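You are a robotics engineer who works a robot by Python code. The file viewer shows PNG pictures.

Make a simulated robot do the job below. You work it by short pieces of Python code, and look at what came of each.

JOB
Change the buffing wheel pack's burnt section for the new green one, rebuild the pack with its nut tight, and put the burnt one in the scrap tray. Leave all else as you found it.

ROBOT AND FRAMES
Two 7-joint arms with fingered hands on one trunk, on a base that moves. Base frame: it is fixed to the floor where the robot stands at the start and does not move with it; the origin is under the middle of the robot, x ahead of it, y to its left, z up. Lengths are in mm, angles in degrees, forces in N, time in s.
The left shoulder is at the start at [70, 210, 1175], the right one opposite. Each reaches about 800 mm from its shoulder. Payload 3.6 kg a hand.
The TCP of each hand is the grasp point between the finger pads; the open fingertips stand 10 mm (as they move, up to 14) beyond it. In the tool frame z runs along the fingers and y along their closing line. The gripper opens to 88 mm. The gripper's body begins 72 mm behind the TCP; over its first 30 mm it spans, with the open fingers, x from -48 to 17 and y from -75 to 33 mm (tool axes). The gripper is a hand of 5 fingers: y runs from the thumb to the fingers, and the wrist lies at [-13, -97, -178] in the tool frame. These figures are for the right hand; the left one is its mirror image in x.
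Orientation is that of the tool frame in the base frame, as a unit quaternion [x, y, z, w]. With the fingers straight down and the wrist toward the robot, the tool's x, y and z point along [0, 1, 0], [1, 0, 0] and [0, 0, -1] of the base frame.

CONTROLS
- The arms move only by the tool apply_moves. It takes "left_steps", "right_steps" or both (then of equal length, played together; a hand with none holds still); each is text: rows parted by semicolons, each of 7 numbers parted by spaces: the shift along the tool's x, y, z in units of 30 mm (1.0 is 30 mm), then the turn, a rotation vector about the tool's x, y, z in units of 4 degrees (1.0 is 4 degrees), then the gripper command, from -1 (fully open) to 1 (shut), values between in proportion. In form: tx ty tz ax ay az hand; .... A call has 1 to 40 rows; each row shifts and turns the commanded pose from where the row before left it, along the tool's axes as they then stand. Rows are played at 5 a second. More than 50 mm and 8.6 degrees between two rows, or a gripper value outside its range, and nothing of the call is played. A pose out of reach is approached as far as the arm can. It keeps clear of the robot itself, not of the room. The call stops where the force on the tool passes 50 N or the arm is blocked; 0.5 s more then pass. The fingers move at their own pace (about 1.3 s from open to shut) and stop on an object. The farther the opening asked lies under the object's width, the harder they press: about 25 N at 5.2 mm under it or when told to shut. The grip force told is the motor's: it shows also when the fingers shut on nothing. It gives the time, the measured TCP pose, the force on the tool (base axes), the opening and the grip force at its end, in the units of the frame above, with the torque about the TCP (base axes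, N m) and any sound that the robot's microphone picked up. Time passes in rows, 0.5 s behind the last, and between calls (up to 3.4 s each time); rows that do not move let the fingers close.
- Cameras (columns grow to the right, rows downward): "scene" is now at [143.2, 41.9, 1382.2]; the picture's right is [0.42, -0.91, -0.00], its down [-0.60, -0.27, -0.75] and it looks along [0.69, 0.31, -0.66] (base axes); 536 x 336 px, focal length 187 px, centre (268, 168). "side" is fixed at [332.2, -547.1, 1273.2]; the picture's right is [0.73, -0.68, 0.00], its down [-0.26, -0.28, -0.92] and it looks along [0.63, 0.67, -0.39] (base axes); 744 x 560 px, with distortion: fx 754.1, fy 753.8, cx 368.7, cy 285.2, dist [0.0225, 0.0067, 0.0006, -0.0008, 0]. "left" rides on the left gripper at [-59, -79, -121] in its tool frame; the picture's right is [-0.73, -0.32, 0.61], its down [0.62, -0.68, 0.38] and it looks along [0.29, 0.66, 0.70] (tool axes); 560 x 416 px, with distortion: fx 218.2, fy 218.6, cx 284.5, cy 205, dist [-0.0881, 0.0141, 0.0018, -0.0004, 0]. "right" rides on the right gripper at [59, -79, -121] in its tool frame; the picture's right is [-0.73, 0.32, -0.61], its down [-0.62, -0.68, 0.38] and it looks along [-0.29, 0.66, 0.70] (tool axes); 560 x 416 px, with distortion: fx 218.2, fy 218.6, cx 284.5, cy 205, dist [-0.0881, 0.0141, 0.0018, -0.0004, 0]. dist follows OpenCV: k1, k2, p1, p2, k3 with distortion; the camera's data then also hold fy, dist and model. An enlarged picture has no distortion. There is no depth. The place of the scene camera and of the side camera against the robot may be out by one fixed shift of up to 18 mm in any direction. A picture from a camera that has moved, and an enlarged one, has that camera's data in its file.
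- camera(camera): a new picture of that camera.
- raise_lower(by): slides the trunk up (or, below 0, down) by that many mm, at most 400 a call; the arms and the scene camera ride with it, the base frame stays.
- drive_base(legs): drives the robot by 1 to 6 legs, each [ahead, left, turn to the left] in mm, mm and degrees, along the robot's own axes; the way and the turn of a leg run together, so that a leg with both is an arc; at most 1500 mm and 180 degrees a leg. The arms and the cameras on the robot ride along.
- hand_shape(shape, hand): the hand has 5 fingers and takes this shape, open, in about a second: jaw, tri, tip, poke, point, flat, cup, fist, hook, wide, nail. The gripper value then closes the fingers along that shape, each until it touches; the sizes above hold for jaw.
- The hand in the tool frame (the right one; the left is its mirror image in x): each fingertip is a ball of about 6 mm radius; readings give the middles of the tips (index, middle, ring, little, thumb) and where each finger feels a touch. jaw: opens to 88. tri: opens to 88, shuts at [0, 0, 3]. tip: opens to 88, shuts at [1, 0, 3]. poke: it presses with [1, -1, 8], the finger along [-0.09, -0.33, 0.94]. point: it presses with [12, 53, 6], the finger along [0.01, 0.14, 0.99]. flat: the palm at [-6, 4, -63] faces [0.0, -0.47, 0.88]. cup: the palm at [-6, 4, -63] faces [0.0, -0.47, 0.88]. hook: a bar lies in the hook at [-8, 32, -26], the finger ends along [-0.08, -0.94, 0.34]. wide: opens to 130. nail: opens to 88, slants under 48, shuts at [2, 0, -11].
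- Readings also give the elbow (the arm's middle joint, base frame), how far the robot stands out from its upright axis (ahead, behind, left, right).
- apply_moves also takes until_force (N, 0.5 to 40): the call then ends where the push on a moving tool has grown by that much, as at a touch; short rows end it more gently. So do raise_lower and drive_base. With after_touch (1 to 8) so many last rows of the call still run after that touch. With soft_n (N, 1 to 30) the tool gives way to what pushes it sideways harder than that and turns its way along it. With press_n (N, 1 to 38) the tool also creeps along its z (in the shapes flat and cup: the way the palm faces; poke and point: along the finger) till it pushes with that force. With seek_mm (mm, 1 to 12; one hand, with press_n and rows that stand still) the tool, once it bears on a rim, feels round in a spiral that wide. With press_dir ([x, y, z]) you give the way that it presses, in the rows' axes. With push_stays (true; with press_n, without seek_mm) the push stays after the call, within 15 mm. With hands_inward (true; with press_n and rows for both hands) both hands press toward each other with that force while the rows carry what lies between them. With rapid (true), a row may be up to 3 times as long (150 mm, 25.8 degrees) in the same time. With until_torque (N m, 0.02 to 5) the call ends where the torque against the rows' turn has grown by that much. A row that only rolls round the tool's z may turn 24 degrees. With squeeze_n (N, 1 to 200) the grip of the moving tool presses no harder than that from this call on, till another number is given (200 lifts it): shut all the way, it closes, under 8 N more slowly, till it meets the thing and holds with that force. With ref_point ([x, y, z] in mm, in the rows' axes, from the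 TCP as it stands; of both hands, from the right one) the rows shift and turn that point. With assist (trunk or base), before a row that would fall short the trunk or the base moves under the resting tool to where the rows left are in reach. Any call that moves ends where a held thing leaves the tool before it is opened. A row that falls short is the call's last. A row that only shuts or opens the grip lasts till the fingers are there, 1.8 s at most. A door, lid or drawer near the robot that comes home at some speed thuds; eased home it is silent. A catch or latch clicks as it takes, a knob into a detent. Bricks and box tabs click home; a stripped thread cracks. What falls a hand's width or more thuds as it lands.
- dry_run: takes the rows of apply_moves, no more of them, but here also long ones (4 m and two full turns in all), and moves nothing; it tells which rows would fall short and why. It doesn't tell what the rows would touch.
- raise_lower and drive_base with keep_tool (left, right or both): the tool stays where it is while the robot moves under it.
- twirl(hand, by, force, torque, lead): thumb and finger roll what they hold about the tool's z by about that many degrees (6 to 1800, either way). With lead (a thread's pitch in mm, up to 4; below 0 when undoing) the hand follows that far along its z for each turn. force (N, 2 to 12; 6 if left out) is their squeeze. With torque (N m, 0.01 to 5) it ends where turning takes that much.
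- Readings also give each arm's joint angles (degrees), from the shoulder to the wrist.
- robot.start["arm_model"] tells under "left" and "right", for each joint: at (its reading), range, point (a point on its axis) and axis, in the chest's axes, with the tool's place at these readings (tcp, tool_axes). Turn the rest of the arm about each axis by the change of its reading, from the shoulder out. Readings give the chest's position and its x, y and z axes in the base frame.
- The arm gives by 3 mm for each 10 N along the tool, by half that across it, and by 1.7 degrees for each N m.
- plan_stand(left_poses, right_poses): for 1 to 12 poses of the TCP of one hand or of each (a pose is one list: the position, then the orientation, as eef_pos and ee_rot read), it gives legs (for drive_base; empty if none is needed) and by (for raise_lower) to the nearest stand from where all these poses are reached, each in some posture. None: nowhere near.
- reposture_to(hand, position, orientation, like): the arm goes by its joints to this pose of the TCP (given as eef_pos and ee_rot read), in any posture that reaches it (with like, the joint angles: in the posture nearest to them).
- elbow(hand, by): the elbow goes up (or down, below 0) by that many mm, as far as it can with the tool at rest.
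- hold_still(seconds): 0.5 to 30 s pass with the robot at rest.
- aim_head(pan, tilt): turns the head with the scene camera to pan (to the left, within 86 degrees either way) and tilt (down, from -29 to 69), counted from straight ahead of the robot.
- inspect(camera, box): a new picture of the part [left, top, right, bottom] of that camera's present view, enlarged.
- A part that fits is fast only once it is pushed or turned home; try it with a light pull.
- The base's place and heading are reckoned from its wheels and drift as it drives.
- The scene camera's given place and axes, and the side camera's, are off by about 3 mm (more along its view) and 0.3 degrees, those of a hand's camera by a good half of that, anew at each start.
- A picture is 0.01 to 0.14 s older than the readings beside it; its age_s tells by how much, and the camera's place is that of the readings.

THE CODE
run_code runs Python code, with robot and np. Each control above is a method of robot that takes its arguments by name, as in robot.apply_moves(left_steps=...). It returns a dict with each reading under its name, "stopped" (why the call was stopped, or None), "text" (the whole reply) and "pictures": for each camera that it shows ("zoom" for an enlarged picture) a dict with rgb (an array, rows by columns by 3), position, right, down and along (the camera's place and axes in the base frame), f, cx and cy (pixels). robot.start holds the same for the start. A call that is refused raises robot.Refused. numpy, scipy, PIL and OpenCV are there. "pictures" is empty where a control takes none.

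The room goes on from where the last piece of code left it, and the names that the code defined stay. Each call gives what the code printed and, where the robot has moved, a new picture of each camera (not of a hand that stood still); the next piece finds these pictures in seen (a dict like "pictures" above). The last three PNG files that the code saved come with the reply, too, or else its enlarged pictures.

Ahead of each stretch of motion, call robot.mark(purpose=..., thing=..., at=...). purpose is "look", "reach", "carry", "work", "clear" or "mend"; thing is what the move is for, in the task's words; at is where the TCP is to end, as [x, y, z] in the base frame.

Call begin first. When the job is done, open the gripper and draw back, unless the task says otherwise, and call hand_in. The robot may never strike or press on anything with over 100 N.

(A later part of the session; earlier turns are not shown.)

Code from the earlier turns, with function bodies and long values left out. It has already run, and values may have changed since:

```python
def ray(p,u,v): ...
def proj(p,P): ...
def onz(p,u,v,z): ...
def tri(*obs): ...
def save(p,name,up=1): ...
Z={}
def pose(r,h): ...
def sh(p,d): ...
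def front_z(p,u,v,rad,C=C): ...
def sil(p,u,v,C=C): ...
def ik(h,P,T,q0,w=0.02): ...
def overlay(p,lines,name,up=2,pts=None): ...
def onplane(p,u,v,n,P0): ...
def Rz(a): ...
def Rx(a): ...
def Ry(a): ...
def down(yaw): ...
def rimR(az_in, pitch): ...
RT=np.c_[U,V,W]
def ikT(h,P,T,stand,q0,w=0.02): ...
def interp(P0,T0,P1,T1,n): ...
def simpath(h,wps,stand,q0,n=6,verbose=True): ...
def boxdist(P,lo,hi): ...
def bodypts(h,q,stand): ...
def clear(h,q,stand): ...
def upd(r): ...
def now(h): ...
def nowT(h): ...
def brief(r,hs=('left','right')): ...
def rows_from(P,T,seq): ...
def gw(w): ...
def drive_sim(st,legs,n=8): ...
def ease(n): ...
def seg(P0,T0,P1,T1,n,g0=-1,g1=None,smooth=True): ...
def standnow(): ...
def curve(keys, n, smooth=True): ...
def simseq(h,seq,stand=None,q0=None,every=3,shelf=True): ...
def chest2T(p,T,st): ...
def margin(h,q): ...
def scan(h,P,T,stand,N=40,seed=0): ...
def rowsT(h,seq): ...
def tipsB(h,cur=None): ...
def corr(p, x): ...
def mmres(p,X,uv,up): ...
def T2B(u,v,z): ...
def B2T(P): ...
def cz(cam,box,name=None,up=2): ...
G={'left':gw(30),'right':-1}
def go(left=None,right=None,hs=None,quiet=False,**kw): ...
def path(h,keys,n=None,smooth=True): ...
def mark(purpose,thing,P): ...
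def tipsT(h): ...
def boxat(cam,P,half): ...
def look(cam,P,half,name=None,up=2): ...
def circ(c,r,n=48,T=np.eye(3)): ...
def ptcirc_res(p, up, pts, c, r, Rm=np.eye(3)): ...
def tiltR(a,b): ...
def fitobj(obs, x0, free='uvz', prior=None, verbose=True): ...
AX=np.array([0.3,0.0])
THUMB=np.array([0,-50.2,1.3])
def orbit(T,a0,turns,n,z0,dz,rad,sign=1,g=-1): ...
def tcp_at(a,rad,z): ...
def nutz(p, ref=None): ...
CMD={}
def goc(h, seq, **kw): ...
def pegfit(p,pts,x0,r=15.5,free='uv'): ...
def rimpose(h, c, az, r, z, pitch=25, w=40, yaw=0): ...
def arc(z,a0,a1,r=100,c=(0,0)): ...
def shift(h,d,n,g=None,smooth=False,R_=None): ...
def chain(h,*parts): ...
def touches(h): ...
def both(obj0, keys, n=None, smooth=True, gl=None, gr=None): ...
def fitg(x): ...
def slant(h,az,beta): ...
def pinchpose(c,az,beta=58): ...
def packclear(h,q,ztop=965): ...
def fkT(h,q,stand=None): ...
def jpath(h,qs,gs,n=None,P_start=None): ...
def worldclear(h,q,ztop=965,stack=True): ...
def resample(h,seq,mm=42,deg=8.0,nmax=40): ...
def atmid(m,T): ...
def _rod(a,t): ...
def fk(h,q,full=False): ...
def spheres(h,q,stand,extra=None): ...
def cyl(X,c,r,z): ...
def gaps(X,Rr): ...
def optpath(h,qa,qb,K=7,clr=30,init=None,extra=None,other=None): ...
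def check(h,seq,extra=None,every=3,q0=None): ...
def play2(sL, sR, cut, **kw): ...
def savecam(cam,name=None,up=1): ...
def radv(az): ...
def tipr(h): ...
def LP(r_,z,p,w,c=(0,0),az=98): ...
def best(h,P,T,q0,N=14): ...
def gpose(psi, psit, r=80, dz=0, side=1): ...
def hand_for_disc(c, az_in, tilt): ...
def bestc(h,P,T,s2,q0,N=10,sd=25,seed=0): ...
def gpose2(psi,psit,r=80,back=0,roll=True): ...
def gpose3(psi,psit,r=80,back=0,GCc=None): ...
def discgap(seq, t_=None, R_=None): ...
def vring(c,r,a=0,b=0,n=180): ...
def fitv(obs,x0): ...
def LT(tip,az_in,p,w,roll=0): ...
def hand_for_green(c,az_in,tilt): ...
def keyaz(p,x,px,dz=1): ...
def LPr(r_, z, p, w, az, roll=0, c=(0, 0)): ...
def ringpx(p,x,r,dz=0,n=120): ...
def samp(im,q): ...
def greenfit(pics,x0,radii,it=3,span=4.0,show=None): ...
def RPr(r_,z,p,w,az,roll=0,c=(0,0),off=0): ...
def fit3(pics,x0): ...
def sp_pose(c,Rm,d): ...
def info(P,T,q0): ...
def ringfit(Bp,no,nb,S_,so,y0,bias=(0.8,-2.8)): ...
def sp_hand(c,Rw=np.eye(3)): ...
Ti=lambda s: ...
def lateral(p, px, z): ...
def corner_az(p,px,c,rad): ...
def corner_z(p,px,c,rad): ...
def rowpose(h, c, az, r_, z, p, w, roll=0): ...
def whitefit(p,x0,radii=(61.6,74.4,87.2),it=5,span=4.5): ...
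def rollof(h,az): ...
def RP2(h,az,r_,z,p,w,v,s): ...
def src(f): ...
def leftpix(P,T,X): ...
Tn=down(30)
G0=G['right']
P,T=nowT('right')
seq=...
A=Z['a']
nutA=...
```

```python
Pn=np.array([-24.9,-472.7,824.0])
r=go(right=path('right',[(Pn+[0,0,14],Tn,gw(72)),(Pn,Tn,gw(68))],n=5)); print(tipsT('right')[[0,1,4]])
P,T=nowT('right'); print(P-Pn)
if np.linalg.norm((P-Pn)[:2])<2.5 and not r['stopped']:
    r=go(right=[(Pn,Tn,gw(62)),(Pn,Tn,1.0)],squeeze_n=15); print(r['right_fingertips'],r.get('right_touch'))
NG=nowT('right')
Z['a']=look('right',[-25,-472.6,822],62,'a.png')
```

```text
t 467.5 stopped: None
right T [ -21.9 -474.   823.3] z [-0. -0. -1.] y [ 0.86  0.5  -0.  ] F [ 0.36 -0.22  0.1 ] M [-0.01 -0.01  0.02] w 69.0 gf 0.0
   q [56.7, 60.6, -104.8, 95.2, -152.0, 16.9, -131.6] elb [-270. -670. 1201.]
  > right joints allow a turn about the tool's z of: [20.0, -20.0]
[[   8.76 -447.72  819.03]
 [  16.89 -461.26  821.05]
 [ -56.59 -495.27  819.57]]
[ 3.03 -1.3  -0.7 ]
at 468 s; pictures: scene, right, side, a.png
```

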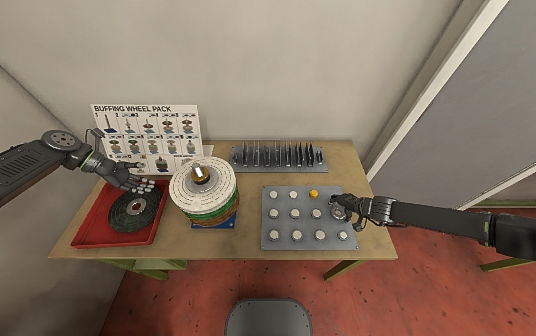

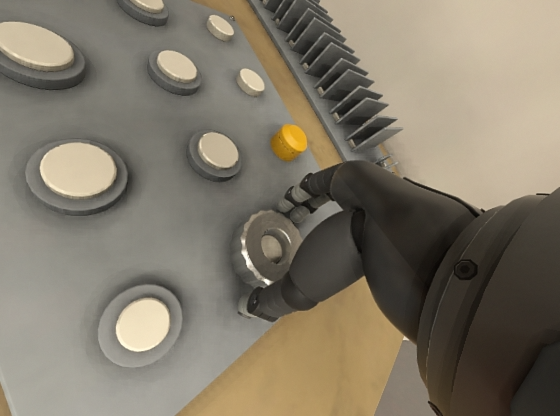

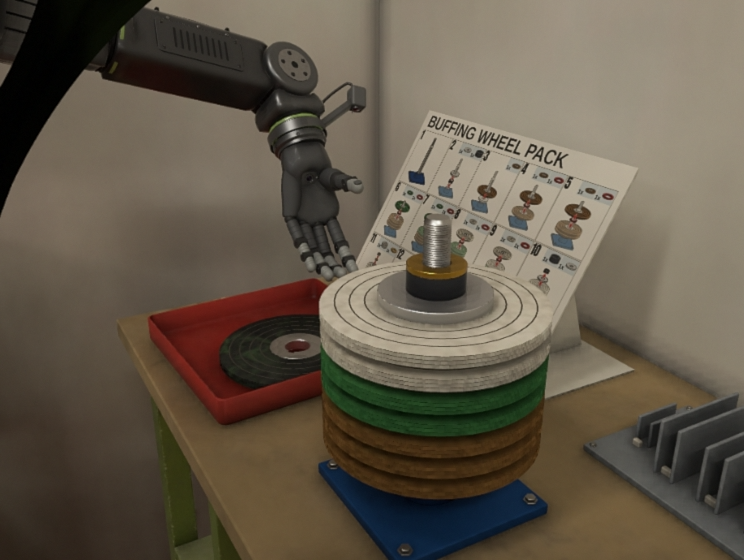

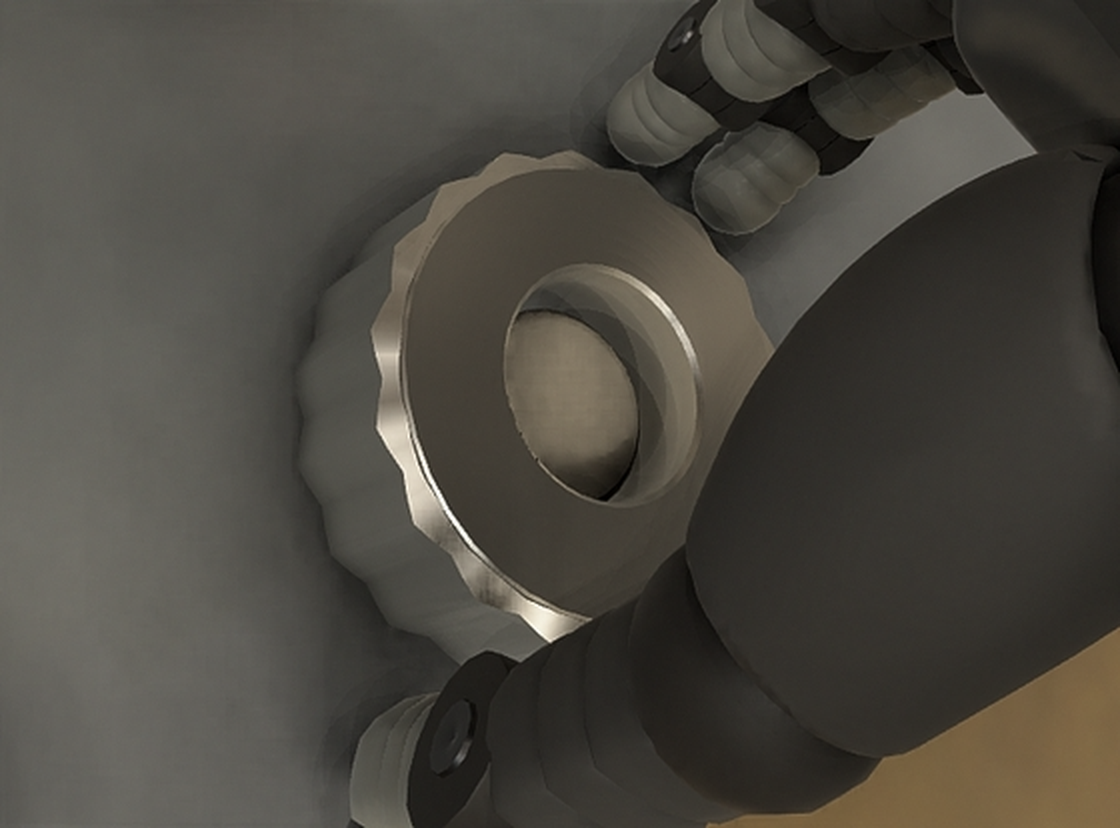

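```python
Pn=np.array([-24.9,-472.8,823.5])
r=go(right=[(Pn,Tn,gw(65)),(Pn,Tn,gw(62)),(Pn,Tn,1.0)],squeeze_n=15); print(r['right_fingertips'],r.get('right_touch'))
NG=nowT('right')
Z['a']=look('right',[-25,-472.6,822],62,'a.png')
P,T=NG
seq=path('right',[(P+[0,0,22],Tn,1),([-15,-390,965],down(35),1),([0,-110,1106],down(54),1),([0.3,-8,1110],down(62),1),([0.3,0,1104],down(62),1)],n=26)
check('right',seq,extra=np.array([[0,0,3,28]]),every=2)
print(robot.dry_run(right_steps=rowsT('right',seq))['text'])
```

```text
t 471.4 stopped: None
right T [ -25.4 -472.3  824. ] z [-0. -0. -1.] y [ 0.86  0.5  -0.  ] F [ 0.58 -0.68  0.2 ] M [-0.03  0.03  0.02] w 48.3 gf 15.0
   q [56.0, 61.0, -104.0, 96.0, -152.9, 17.4, -131.1] elb [-268. -672. 1202.]
  > right_touch: [[6.6, 27.1, 2.6], [-6.0, 26.7, 2.6], -, -, [-0.8, -25.6, 3.5]]
  > right joints allow a turn about the tool's z of: [20.0, -20.0]
[[6.8, 30.0, 3.4], [-7.1, 30.7, 2.7], [-21.5, -6.4, -48.5], [-31.3, -6.8, -53.5], [0.4, -30.3, 3.3]] [[6.6, 27.1, 2.6], [-6.0, 26.7, 2.6], None, None, [-0.8, -25.6, 3.5]]
1 [ -25. -472.  841.] e 0.0 q [  60.   63. -106.   99. -150.   18. -133.] dq 2 gap -24 (2, 22)
3 [ -24. -461.  885.] e 0.0 q [  68.   66. -109.  106. -142.   23. -139.] dq 4 gap 19 (2, 22)
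5 [ -19. -428.  929.] e 0.0 q [  74.   65. -109.  113. -137.   30. -140.] dq 3 gap 63 (2, 22)
7 [ -15. -389.  966.] e 0.0 q [  78.   62. -107.  117. -133.   37. -139.] dq 3 gap 99 (2, 22)
9 [ -12. -351.  997.] e 0.0 q [  82.   57. -106.  119. -129.   41. -140.] dq 2 gap 131 (2, 22)
11 [  -8. -308. 1028.] e 0.0 q [  85.   51. -104.  119. -125.   46. -139.] dq 3 gap 162 (2, 22)
13 [  -5. -261. 1056.] e 0.0 q [  88.   44. -102.  118. -120.   49. -139.] dq 3 gap 126 (0, 13)
15 [  -3. -212. 1080.] e 0.0 q [  91.   35.  -99.  114. -117.   51. -139.] dq 4 gap 92 (0, 13)
17 [  -1. -162. 1097.] e 0.0 q [  92.   27.  -98.  108. -113.   52. -140.] dq 4 gap 72 (0, 22)
19 [  -0. -112. 1106.] e 0.0 q [  93.   18.  -97.  101. -110.   53. -142.] dq 4 gap 55 (1, 13)
21 [   0.  -58. 1109.] e 0.0 q [  92.    9.  -95.   92. -107.   52. -147.] dq 5 gap 19 (1, 13)
23 [   0.  -12. 1110.] e 0.0 q [  91.    0.  -94.   82. -104.   52. -154.] dq 4 gap -1 (1, 22)
25 [   0.   -0. 1104.] e 0.0 q [  90.   -2.  -95.   79. -104.   51. -155.] dq 0 gap -7 (1, 22)
every row is in reach
right fingertips at the last pose, as now bent (base frame): [[802.0, -119.0, 1102.0], [813.0, -129.0, 1102.0], [801.0, -163.0, 1160.0], [808.0, -171.0, 1165.0], [768.0, -168.0, 1102.0]]
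at 474 s; pictures: scene, right, side, a.png
```

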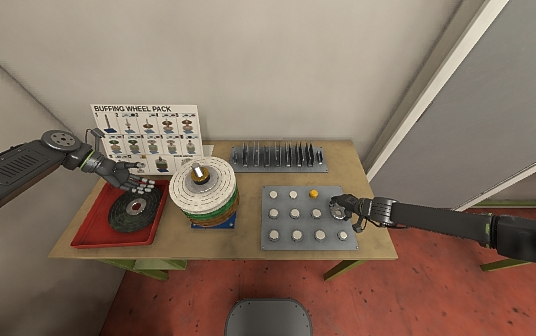

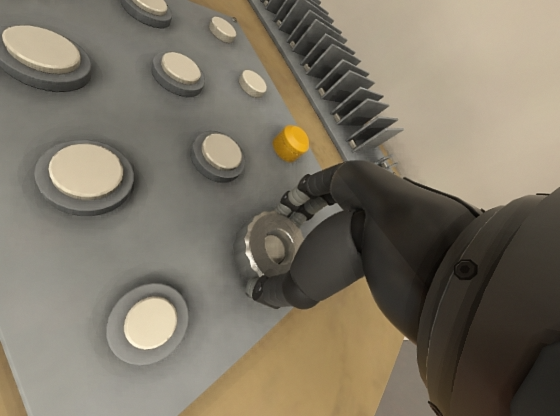

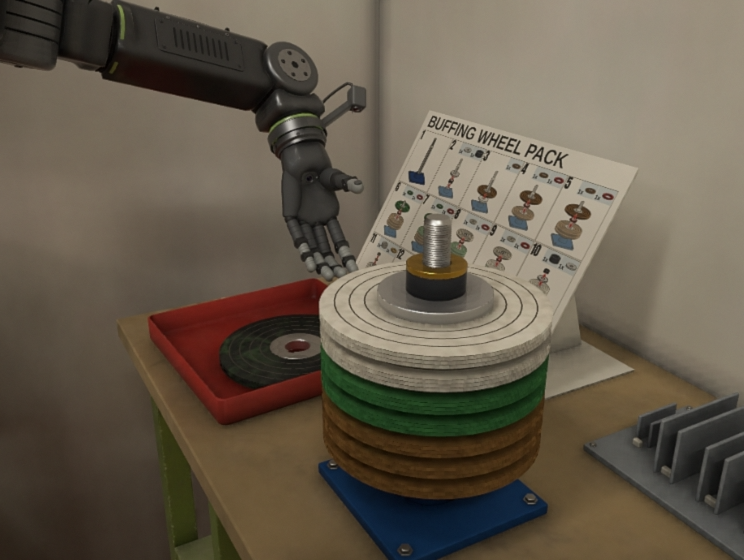

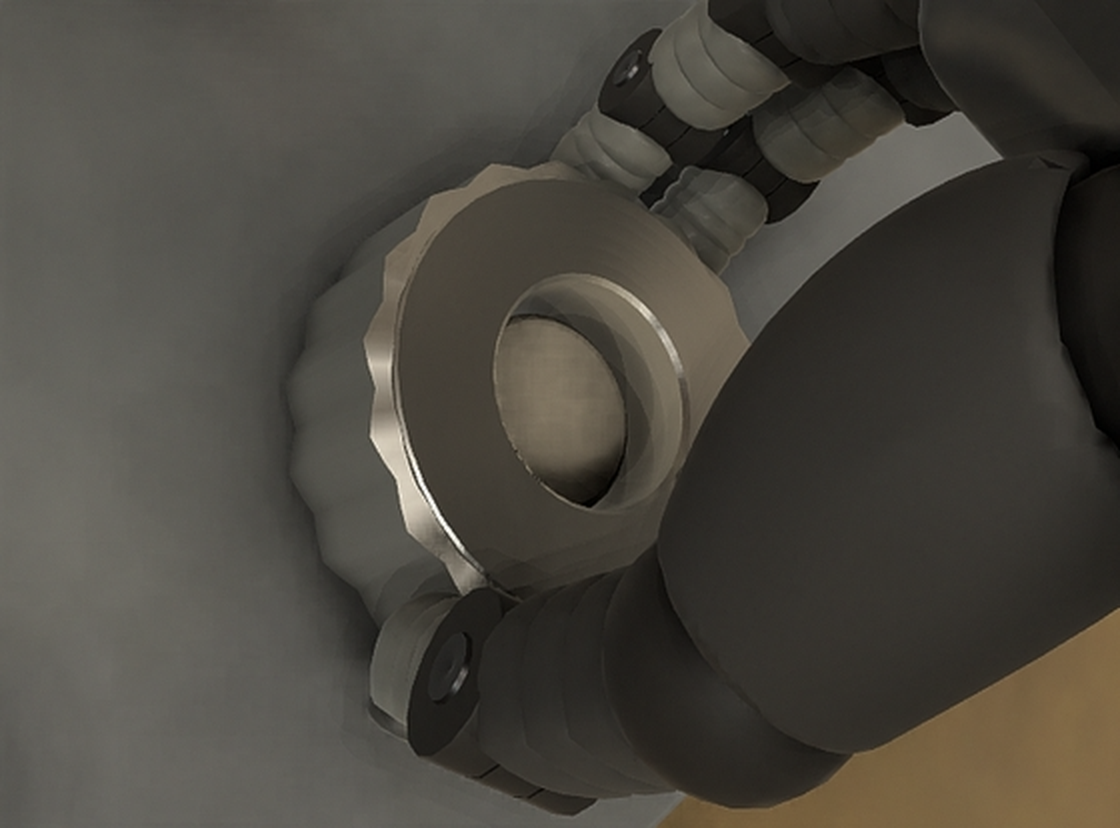

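```python
mark('carry','nut onto the spindle',[0.3,0,1062])
r=go(right=seq); print(r['right_fingertips'],r.get('right_touch'))
Z['a']=look('right',[0,0,1095],62,'a.png'); Z['b']=look('left',[0,0,1085],40,'b.png'); Z['c']=cz('side',[375,150,500,300],'c.png',1.5)
```

```text
t 479.4 stopped: None
right T [   3.2   -0.2 1104.4] z [-0.  0. -1.] y [0.47 0.88 0.  ] F [ 0.27  0.17 -3.  ] M [-0.01  0.01  0.  ] w 44.4 gf 14.5
   q [88.9, -1.6, -92.3, 80.0, -105.6, 53.0, -154.6] elb [-108. -377. 1294.]
  > right_touch: [[5.8, 27.0, 3.6], [-6.8, 26.8, 3.1], -, -, [0.9, -26.4, 2.7]]
  > right joints allow a turn about the tool's z of: [70.0, -10.0]
[[6.9, 30.2, 3.2], [-8.4, 30.0, 3.0], [-20.7, -3.2, -54.9], [-30.8, -4.8, -60.3], [1.3, -30.1, 3.2]] [[5.8, 27.0, 3.6], [-6.8, 26.8, 3.1], None, None, [0.9, -26.4, 2.7]]
at 481 s; pictures: scene, right, side, a.png, b.png, c.png
```

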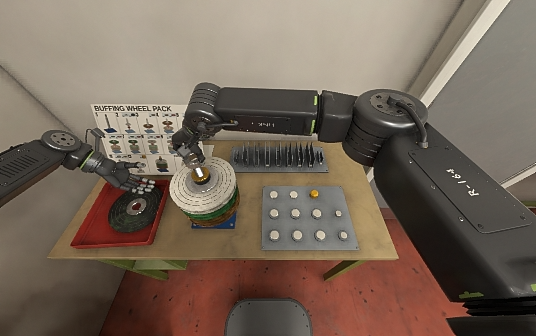

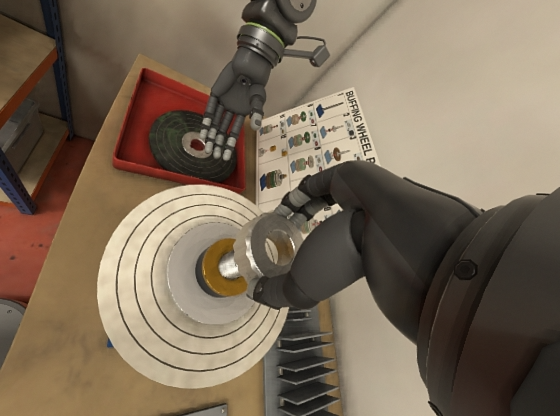

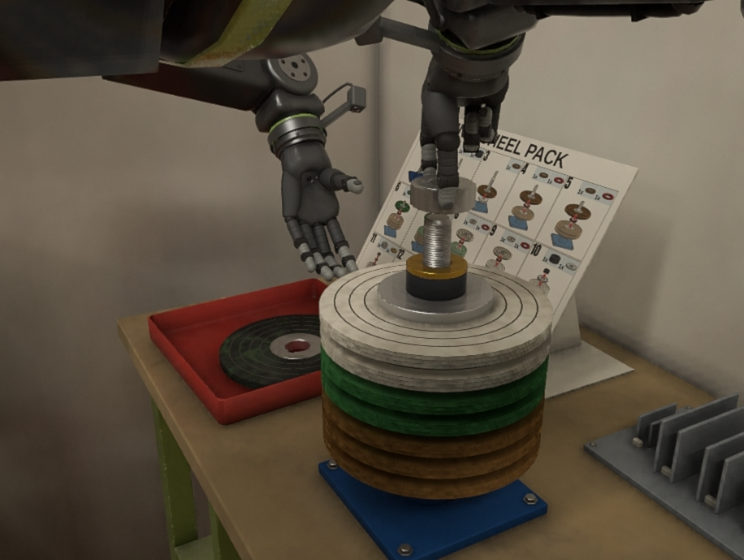

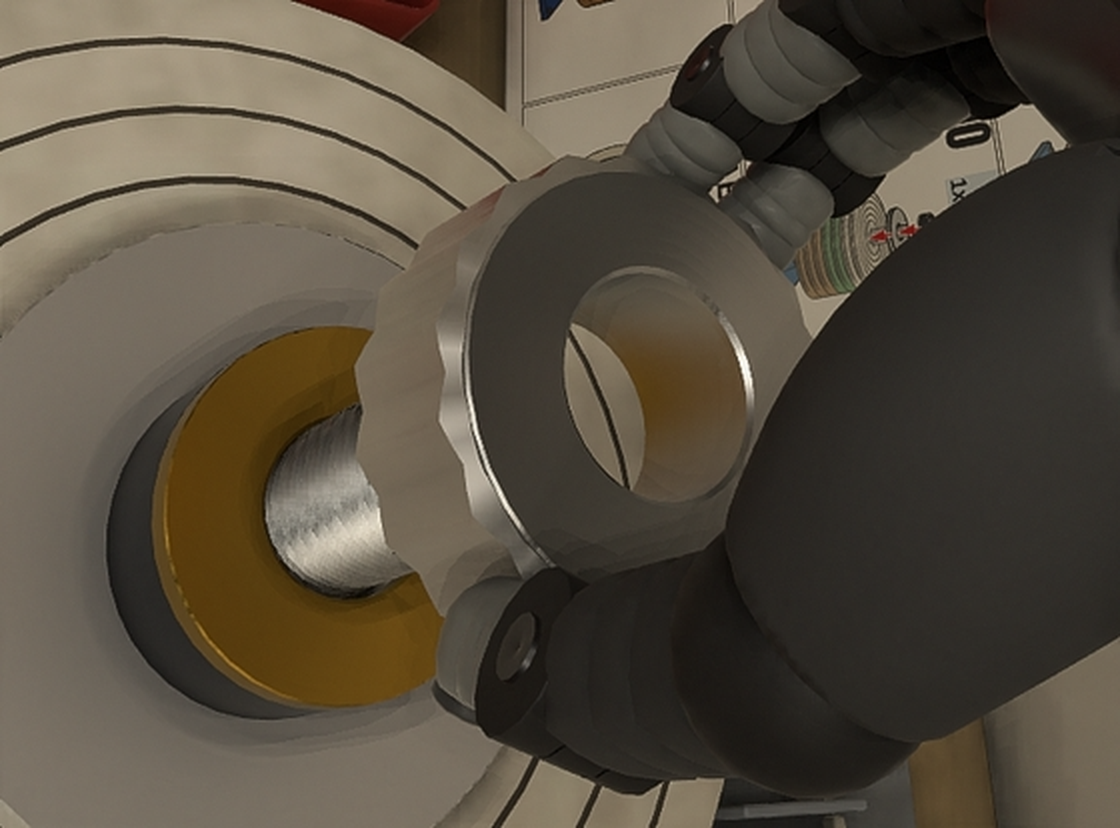

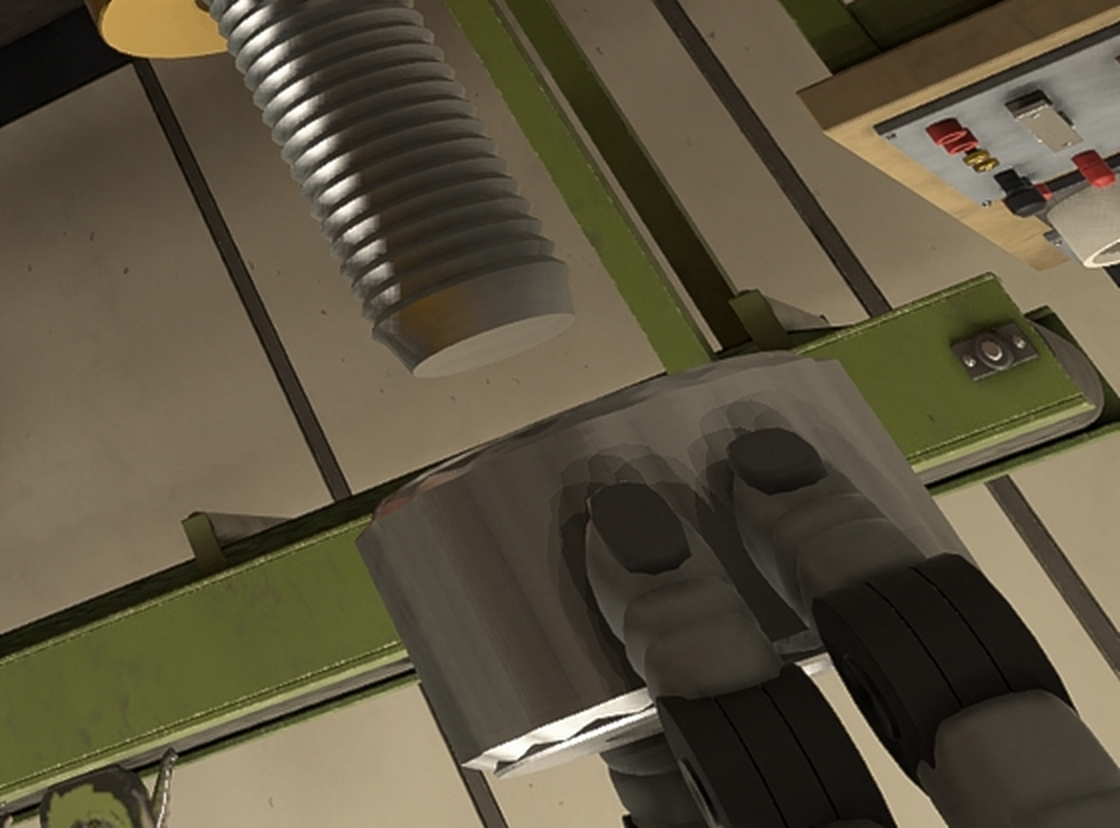

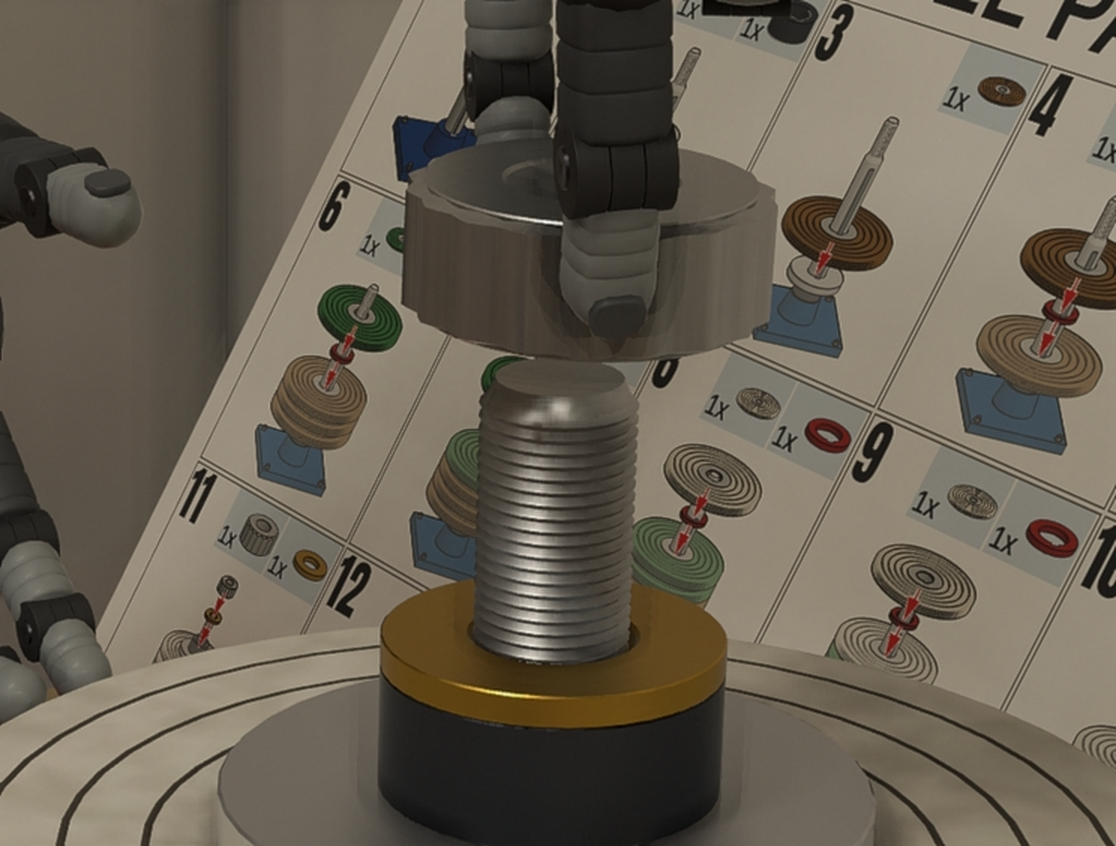

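```python
A,B,Cc=Z['a'],Z['b'],Z['c']
nutA=[(A,2,[(563,365),(580,298),(645,266),(715,300),(753,385),(735,468),(675,502),(600,465)],13.1,21.3),(A,2,[(469,350),(482,260),(530,197),(610,171),(490,470),(535,545)],25.0,21.3)]
fitobj(nutA,[3,0,1089.4],'uv'); fitobj(nutA,[3,0,1089.4],'uvab')
fitobj([(A,2,[(165,510),(185,420),(250,350),(330,327),(190,610),(260,685),(340,706),(410,685)],25.5,0)],[0,0,1039.5],'uv')
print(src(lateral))
def midlat(p,a,b,up):
    out=[]
    for x in (a,b):
        d=p['along']+p['right']*(x[0]/up-p['cx'])/p['f']+p['down']*(x[1]/up-p['cy'])/p['f']; d=RT.T@d; o=B2T(p['position'])
        n=np.array([d[1],-d[0]]); n/=np.linalg.norm(n); out.append((n,n@o[:2]))
    return np.round((out[0][0]+out[1][0])/2,3),round((out[0][1]+out[1][1])/2,2),round(abs(out[0][1]-out[1][1]),1)
print('side nut',midlat(Cc,(403,280),(773,280),1.5),'spindle',midlat(Cc,(480,430),(637,430),1.5))
print('left nut',midlat(B,(357,540),(840,362),2),'spindle',midlat(B,(372,335),(568,262),2))
```

```text
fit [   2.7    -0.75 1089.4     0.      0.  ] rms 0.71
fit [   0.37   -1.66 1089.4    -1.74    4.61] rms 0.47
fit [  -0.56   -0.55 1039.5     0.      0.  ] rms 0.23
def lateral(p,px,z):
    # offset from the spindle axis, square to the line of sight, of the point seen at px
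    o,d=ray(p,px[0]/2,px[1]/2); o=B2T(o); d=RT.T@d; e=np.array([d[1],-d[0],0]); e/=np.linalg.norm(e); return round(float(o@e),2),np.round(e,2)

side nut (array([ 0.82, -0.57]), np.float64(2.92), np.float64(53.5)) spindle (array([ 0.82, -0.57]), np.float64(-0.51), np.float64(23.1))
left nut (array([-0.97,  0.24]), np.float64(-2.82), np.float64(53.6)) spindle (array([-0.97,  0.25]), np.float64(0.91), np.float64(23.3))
at 481 s; pictures: none, as the robot has not moved
```

```python
T62=down(62); Q=np.array([-0.2,0.2,0]); P,T=nowT('right')
seq=seg(P,T,Q+[0,0,1099],T62,3,1,smooth=False)+seg(Q+[0,0,1099],T62,Q+[0,0,1068],T62,8,1,smooth=False)+seg(Q+[0,0,1068],T62,Q+[0,0,1060],T62,4,1,smooth=False)
r=go(right=seq,until_force=5); print(r['right_fingertips'],r.get('right_touch'))
Z['b']=look('left',[0,0,1055],40,'b.png'); Z['c']=cz('side',[385,200,490,310],'c.png',1.5); print(nutz(Z['c']))
```

```text
t 486.5 stopped: stopped in row 15 (right hand): the force on the tool changed by as much as was asked; the commanded pose now lies on the row's line, as far along as the tool got
right T [  -0.7    1.  1064.3] z [ 0.  0. -1.] y [0.47 0.88 0.  ] F [-0.56  0.17 -1.  ] M [-0.01  0.01  0.  ] w 45.3 gf 14.7
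   q [85.6, -2.1, -95.1, 79.7, -109.9, 50.1, -152.9] elb [-107. -378. 1275.]
  > right_touch: [[5.7, 26.1, 3.0], [-5.9, 25.3, 3.5], -, -, [-0.3, -25.7, 2.8]]
  > right joints allow a turn about the tool's z of: [70.0, -10.0]
  > stopped in row 15 (right hand): the force on the tool changed by as much as was asked; the commanded pose now lies on the row's line, as far along as the tool got
[[6.9, 29.2, 2.6], [-8.4, 30.0, 3.0], [-20.7, -3.2, -54.9], [-30.8, -4.8, -60.3], [0.8, -29.5, 2.7]] [[5.7, 26.1, 3.0], [-5.9, 25.3, 3.5], None, None, [-0.3, -25.7, 2.8]]
(np.float64(8.23), 0.43)
at 487 s; pictures: scene, right, side, b.png, c.png
```

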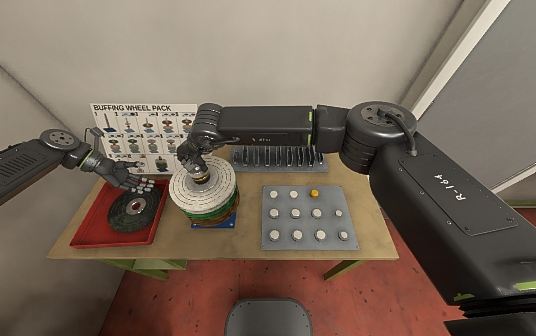

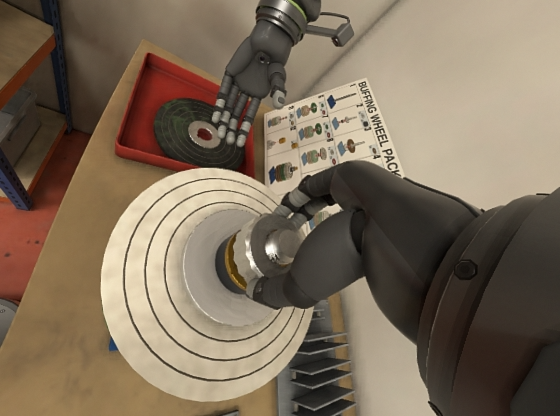

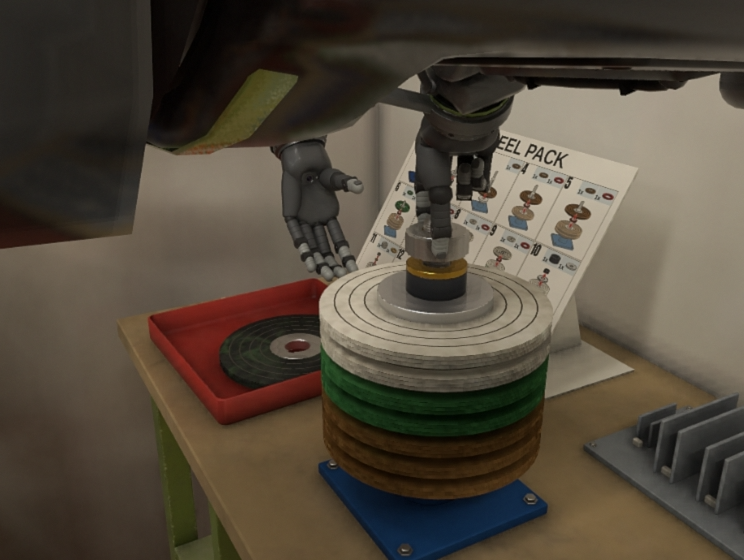

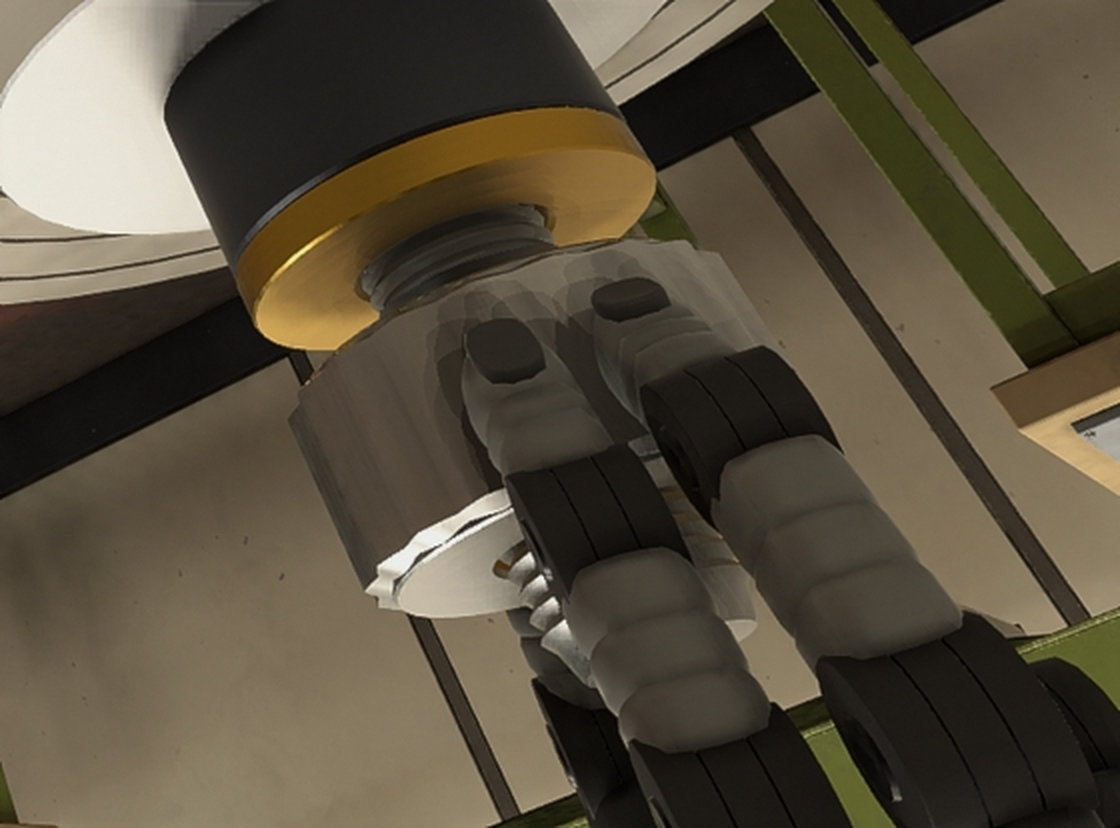

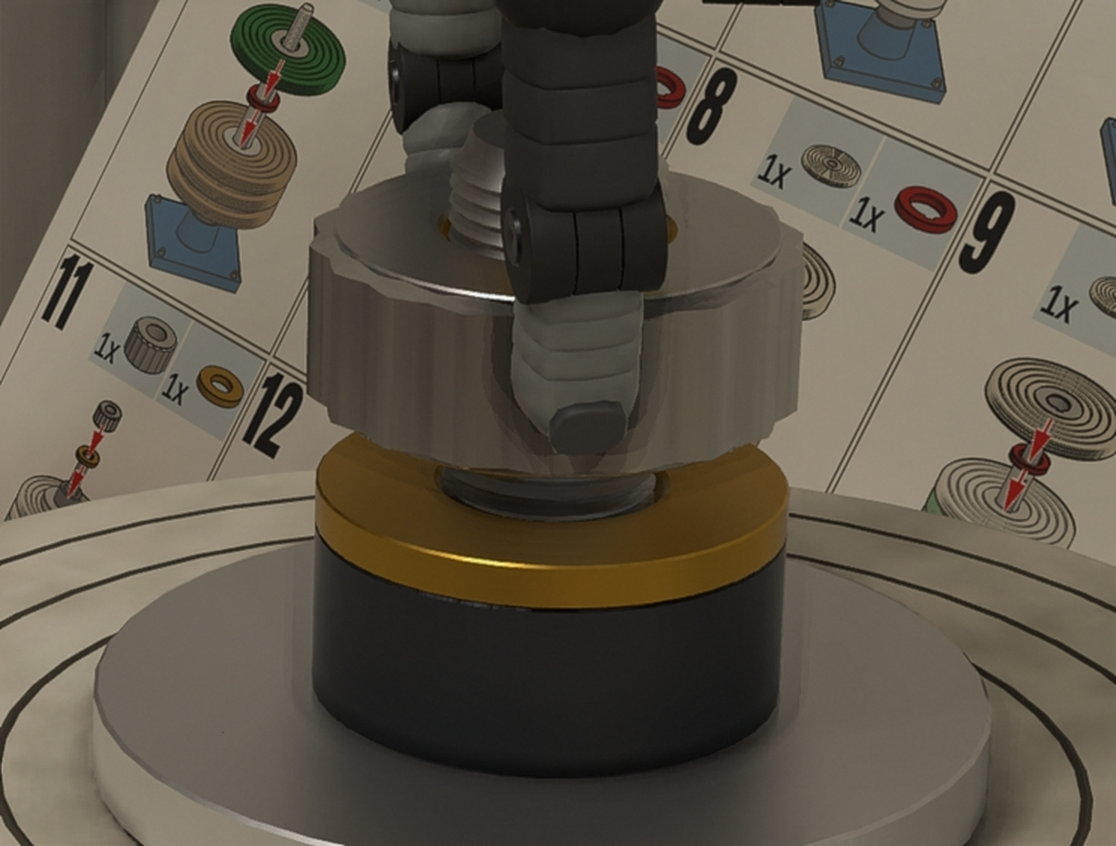

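```python
Z['m0']=Z['c']
mark('work','start the nut on its thread',[0,0.4,1062.5])
P,T=nowT('right')
seq=seg(P,T,[-0.6,0.9,1063.2],down(59),1,1,smooth=False)+seg([-0.6,0.9,1063.2],down(59),[0,0.4,1062.6],down(2),8,1,smooth=False)
r=go(right=seq,until_torque=0.5); print(r['right_fingertips'],r.get('right_touch'))
Z['m1']=cz('side',[385,200,490,310],'c.png',1.5); print(nutz(Z['m1']))
```

```text
t 489.7 stopped: None
right T [   0.7    0.7 1063.2] z [ 0.  0. -1.] y [1.   0.04 0.  ] F [1.66 3.7  1.8 ] M [ 0.01 -0.04  0.06] w 45.6 gf 14.8
   q [89.3, -15.4, -100.1, 75.7, -125.9, 81.6, -84.5] elb [-123. -305. 1289.]
  > right_touch: [[5.4, 27.2, 3.5], [-6.2, 26.9, 3.2], -, -, [1.1, -25.6, 3.0]]
  > right joints allow a turn about the tool's z of: [10.0, -70.0]
[[6.2, 30.3, 2.5], [-6.9, 30.0, 3.3], [-20.7, -3.2, -54.9], [-30.8, -4.8, -60.3], [1.4, -29.1, 3.2]] [[5.4, 27.2, 3.5], [-6.2, 26.9, 3.2], None, None, [1.1, -25.6, 3.0]]
(np.float64(7.88), 0.65)
at 490 s; pictures: scene, right, side, c.png
```

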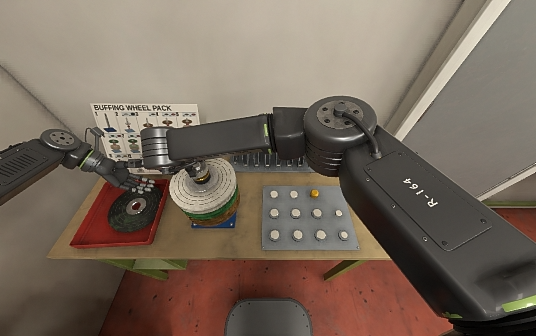

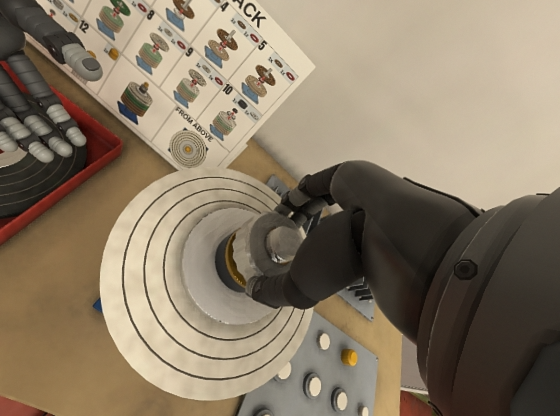

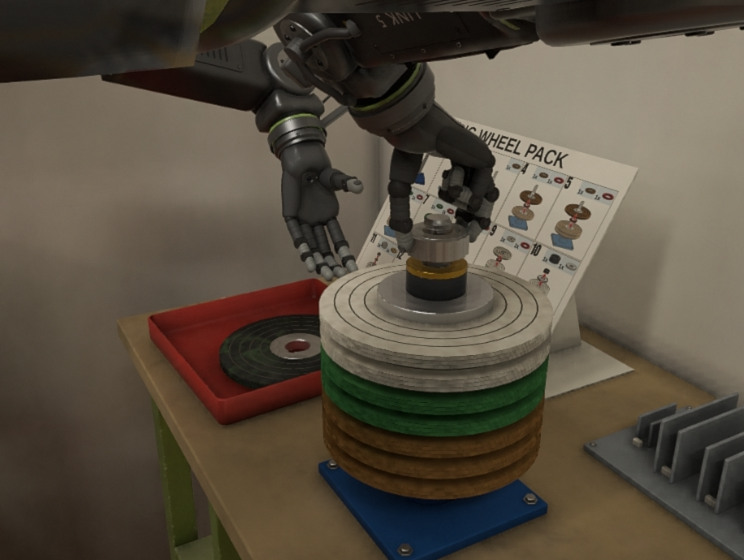

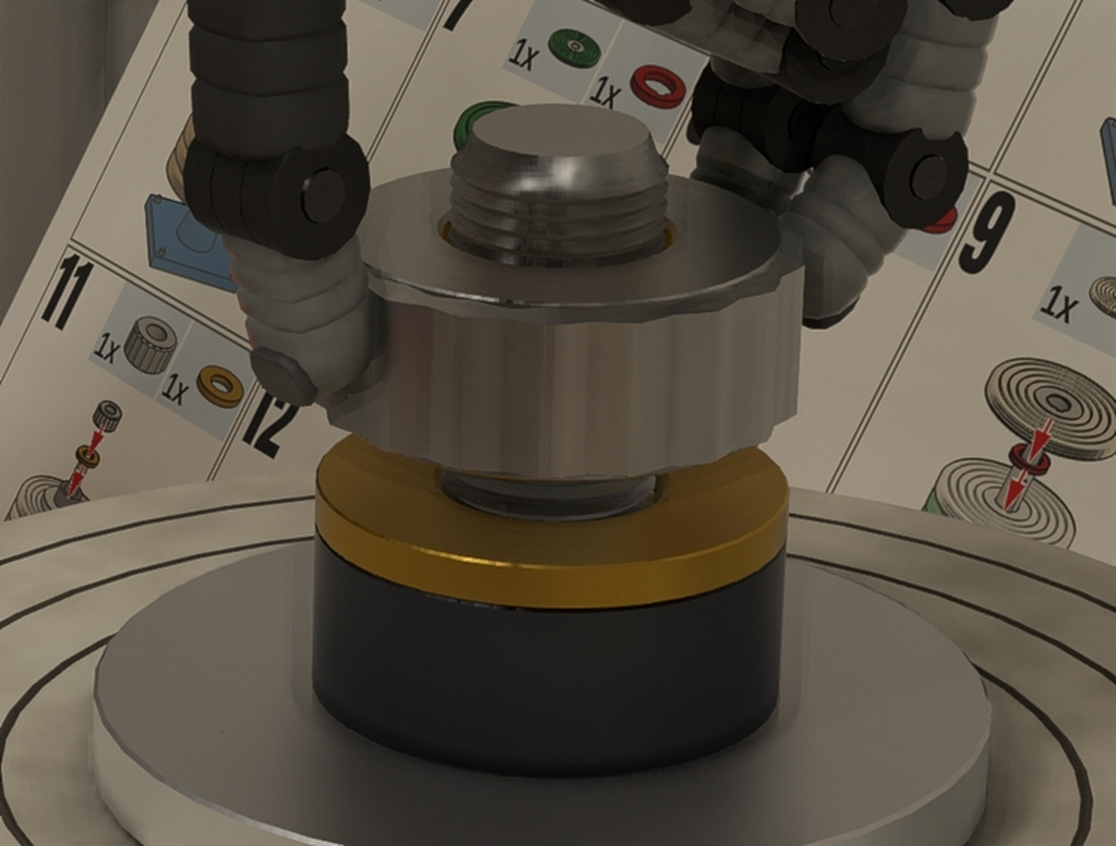

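```python
def thumbpose(a,rad,z,yaw):
    T_=down(yaw); return (np.r_[AX+rad*np.array([np.cos(np.radians(a)),np.sin(np.radians(a))]),z]-T_@THUMB,T_,-1)
P,T=nowT('right')
seq=[(P,T,-1)]
for a,rad,yaw in ((182,44,9),(178,34,16),(168,27,23)): seq.append(thumbpose(a,rad,1061,yaw))
for i in range(1,37): seq.append(thumbpose(168-20*i,26,1061-4*i/36,min(49,23+6.5*i)))
check('right',seq,every=3)
print(robot.dry_run(right_steps=rowsT('right',seq))['text'])
```

```text
2 [  15.   15. 1062.] e 0.0 q [  90.  -15. -101.   72. -124.   70.  -99.] dq 7 gap 0 (1, 12)
5 [  25.   50. 1062.] e 0.0 q [  87.  -18. -100.   62. -118.   56. -125.] dq 9 gap 0 (1, 12)
8 [  43.   62. 1062.] e 0.0 q [  85.  -20.  -96.   50. -108.   50. -151.] dq 2 gap 6 (1, 12)
11 [  59.   42. 1061.] e 0.0 q [  85.  -17.  -95.   52. -107.   50. -154.] dq 2 gap 5 (1, 12)
14 [  49.   17. 1061.] e 0.0 q [  86.  -10.  -96.   63. -110.   50. -148.] dq 4 gap -1 (1, 12)
17 [  23.   14. 1061.] e 0.0 q [  86.   -7.  -97.   72. -114.   52. -140.] dq 2 gap -8 (1, 12)
20 [   7.   34. 1060.] e 0.0 q [  86.  -11.  -98.   71. -115.   53. -137.] dq 1 gap -6 (1, 12)
23 [  17.   58. 1060.] e 0.0 q [  85.  -17.  -97.   61. -113.   52. -143.] dq 3 gap 1 (1, 12)
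26 [  43.   62. 1060.] e 0.0 q [  84.  -20.  -95.   50. -109.   50. -151.] dq 2 gap 6 (1, 12)
29 [  59.   42. 1059.] e 0.0 q [  84.  -17.  -95.   52. -108.   50. -154.] dq 2 gap 5 (1, 12)
32 [  49.   17. 1059.] e 0.0 q [  85.  -10.  -96.   63. -111.   51. -148.] dq 4 gap -1 (1, 12)
35 [  23.   14. 1059.] e 0.0 q [  86.   -7.  -97.   72. -115.   52. -140.] dq 2 gap -8 (1, 12)
38 [   7.   34. 1058.] e 0.0 q [  85.  -11.  -97.   71. -116.   53. -138.] dq 1 gap -6 (1, 12)
39 [   8.   43. 1058.] e 0.0 q [  85.  -13.  -97.   68. -116.   53. -138.] dq 2 gap -4 (1, 12)
every row is in reach
right fingertips at the last pose, as now bent (base frame): [[822.0, -82.0, 1055.0], [831.0, -94.0, 1055.0], [811.0, -125.0, 1113.0], [816.0, -134.0, 1118.0], [778.0, -122.0, 1055.0]]
at 492 s; pictures: scene, side
```

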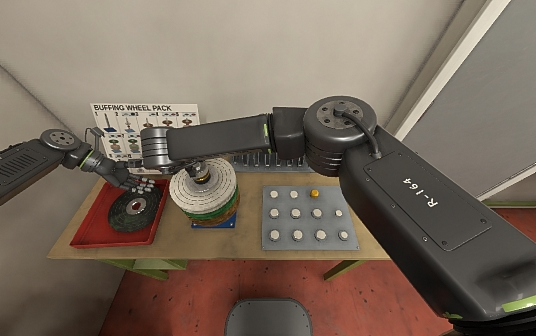

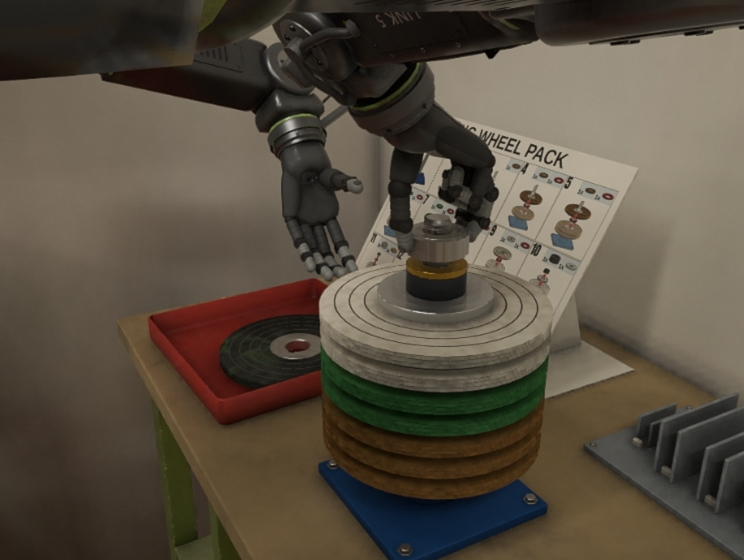

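```python
mark('work','spin the nut down the thread',seq[-1][0])
r=go(right=seq,squeeze_n=200); print(r['right_fingertips'],r.get('right_touch')); print(tipsT('right')[4])
CMD['right']=(np.array(seq[-1][0]),seq[-1][1])
Z['m2']=cz('side',[385,200,490,310],'c.png',1.5); print(nutz(Z['m2']))
```

```text
t 506.2 stopped: None
right T [   4.6   42.2 1057.7] z [-0.   -0.01 -1.  ] y [ 0.66  0.76 -0.01] F [-3.86 -1.05 -0.1 ] M [-0.02 -0.   -0.16] w 82.0 gf 0.0
   q [82.1, -12.2, -92.5, 69.2, -120.1, 56.7, -139.4] elb [-120. -323. 1260.]
  > right_touch: [-, -, -, -, [-2.5, -48.7, -2.0]]
  > right joints allow a turn about the tool's z of: [40.0, -20.0]
[[6.7, 48.9, 1.8], [-8.5, 49.5, 2.4], [-21.0, -5.6, -47.0], [-31.0, -8.1, -51.9], [2.4, -51.2, -1.2]] [None, None, None, None, [-2.5, -48.7, -2.0]]
[ -30.82    5.13 1059.25]
(np.float64(4.56), 0.51)
at 506 s; pictures: scene, right, side, c.png
```

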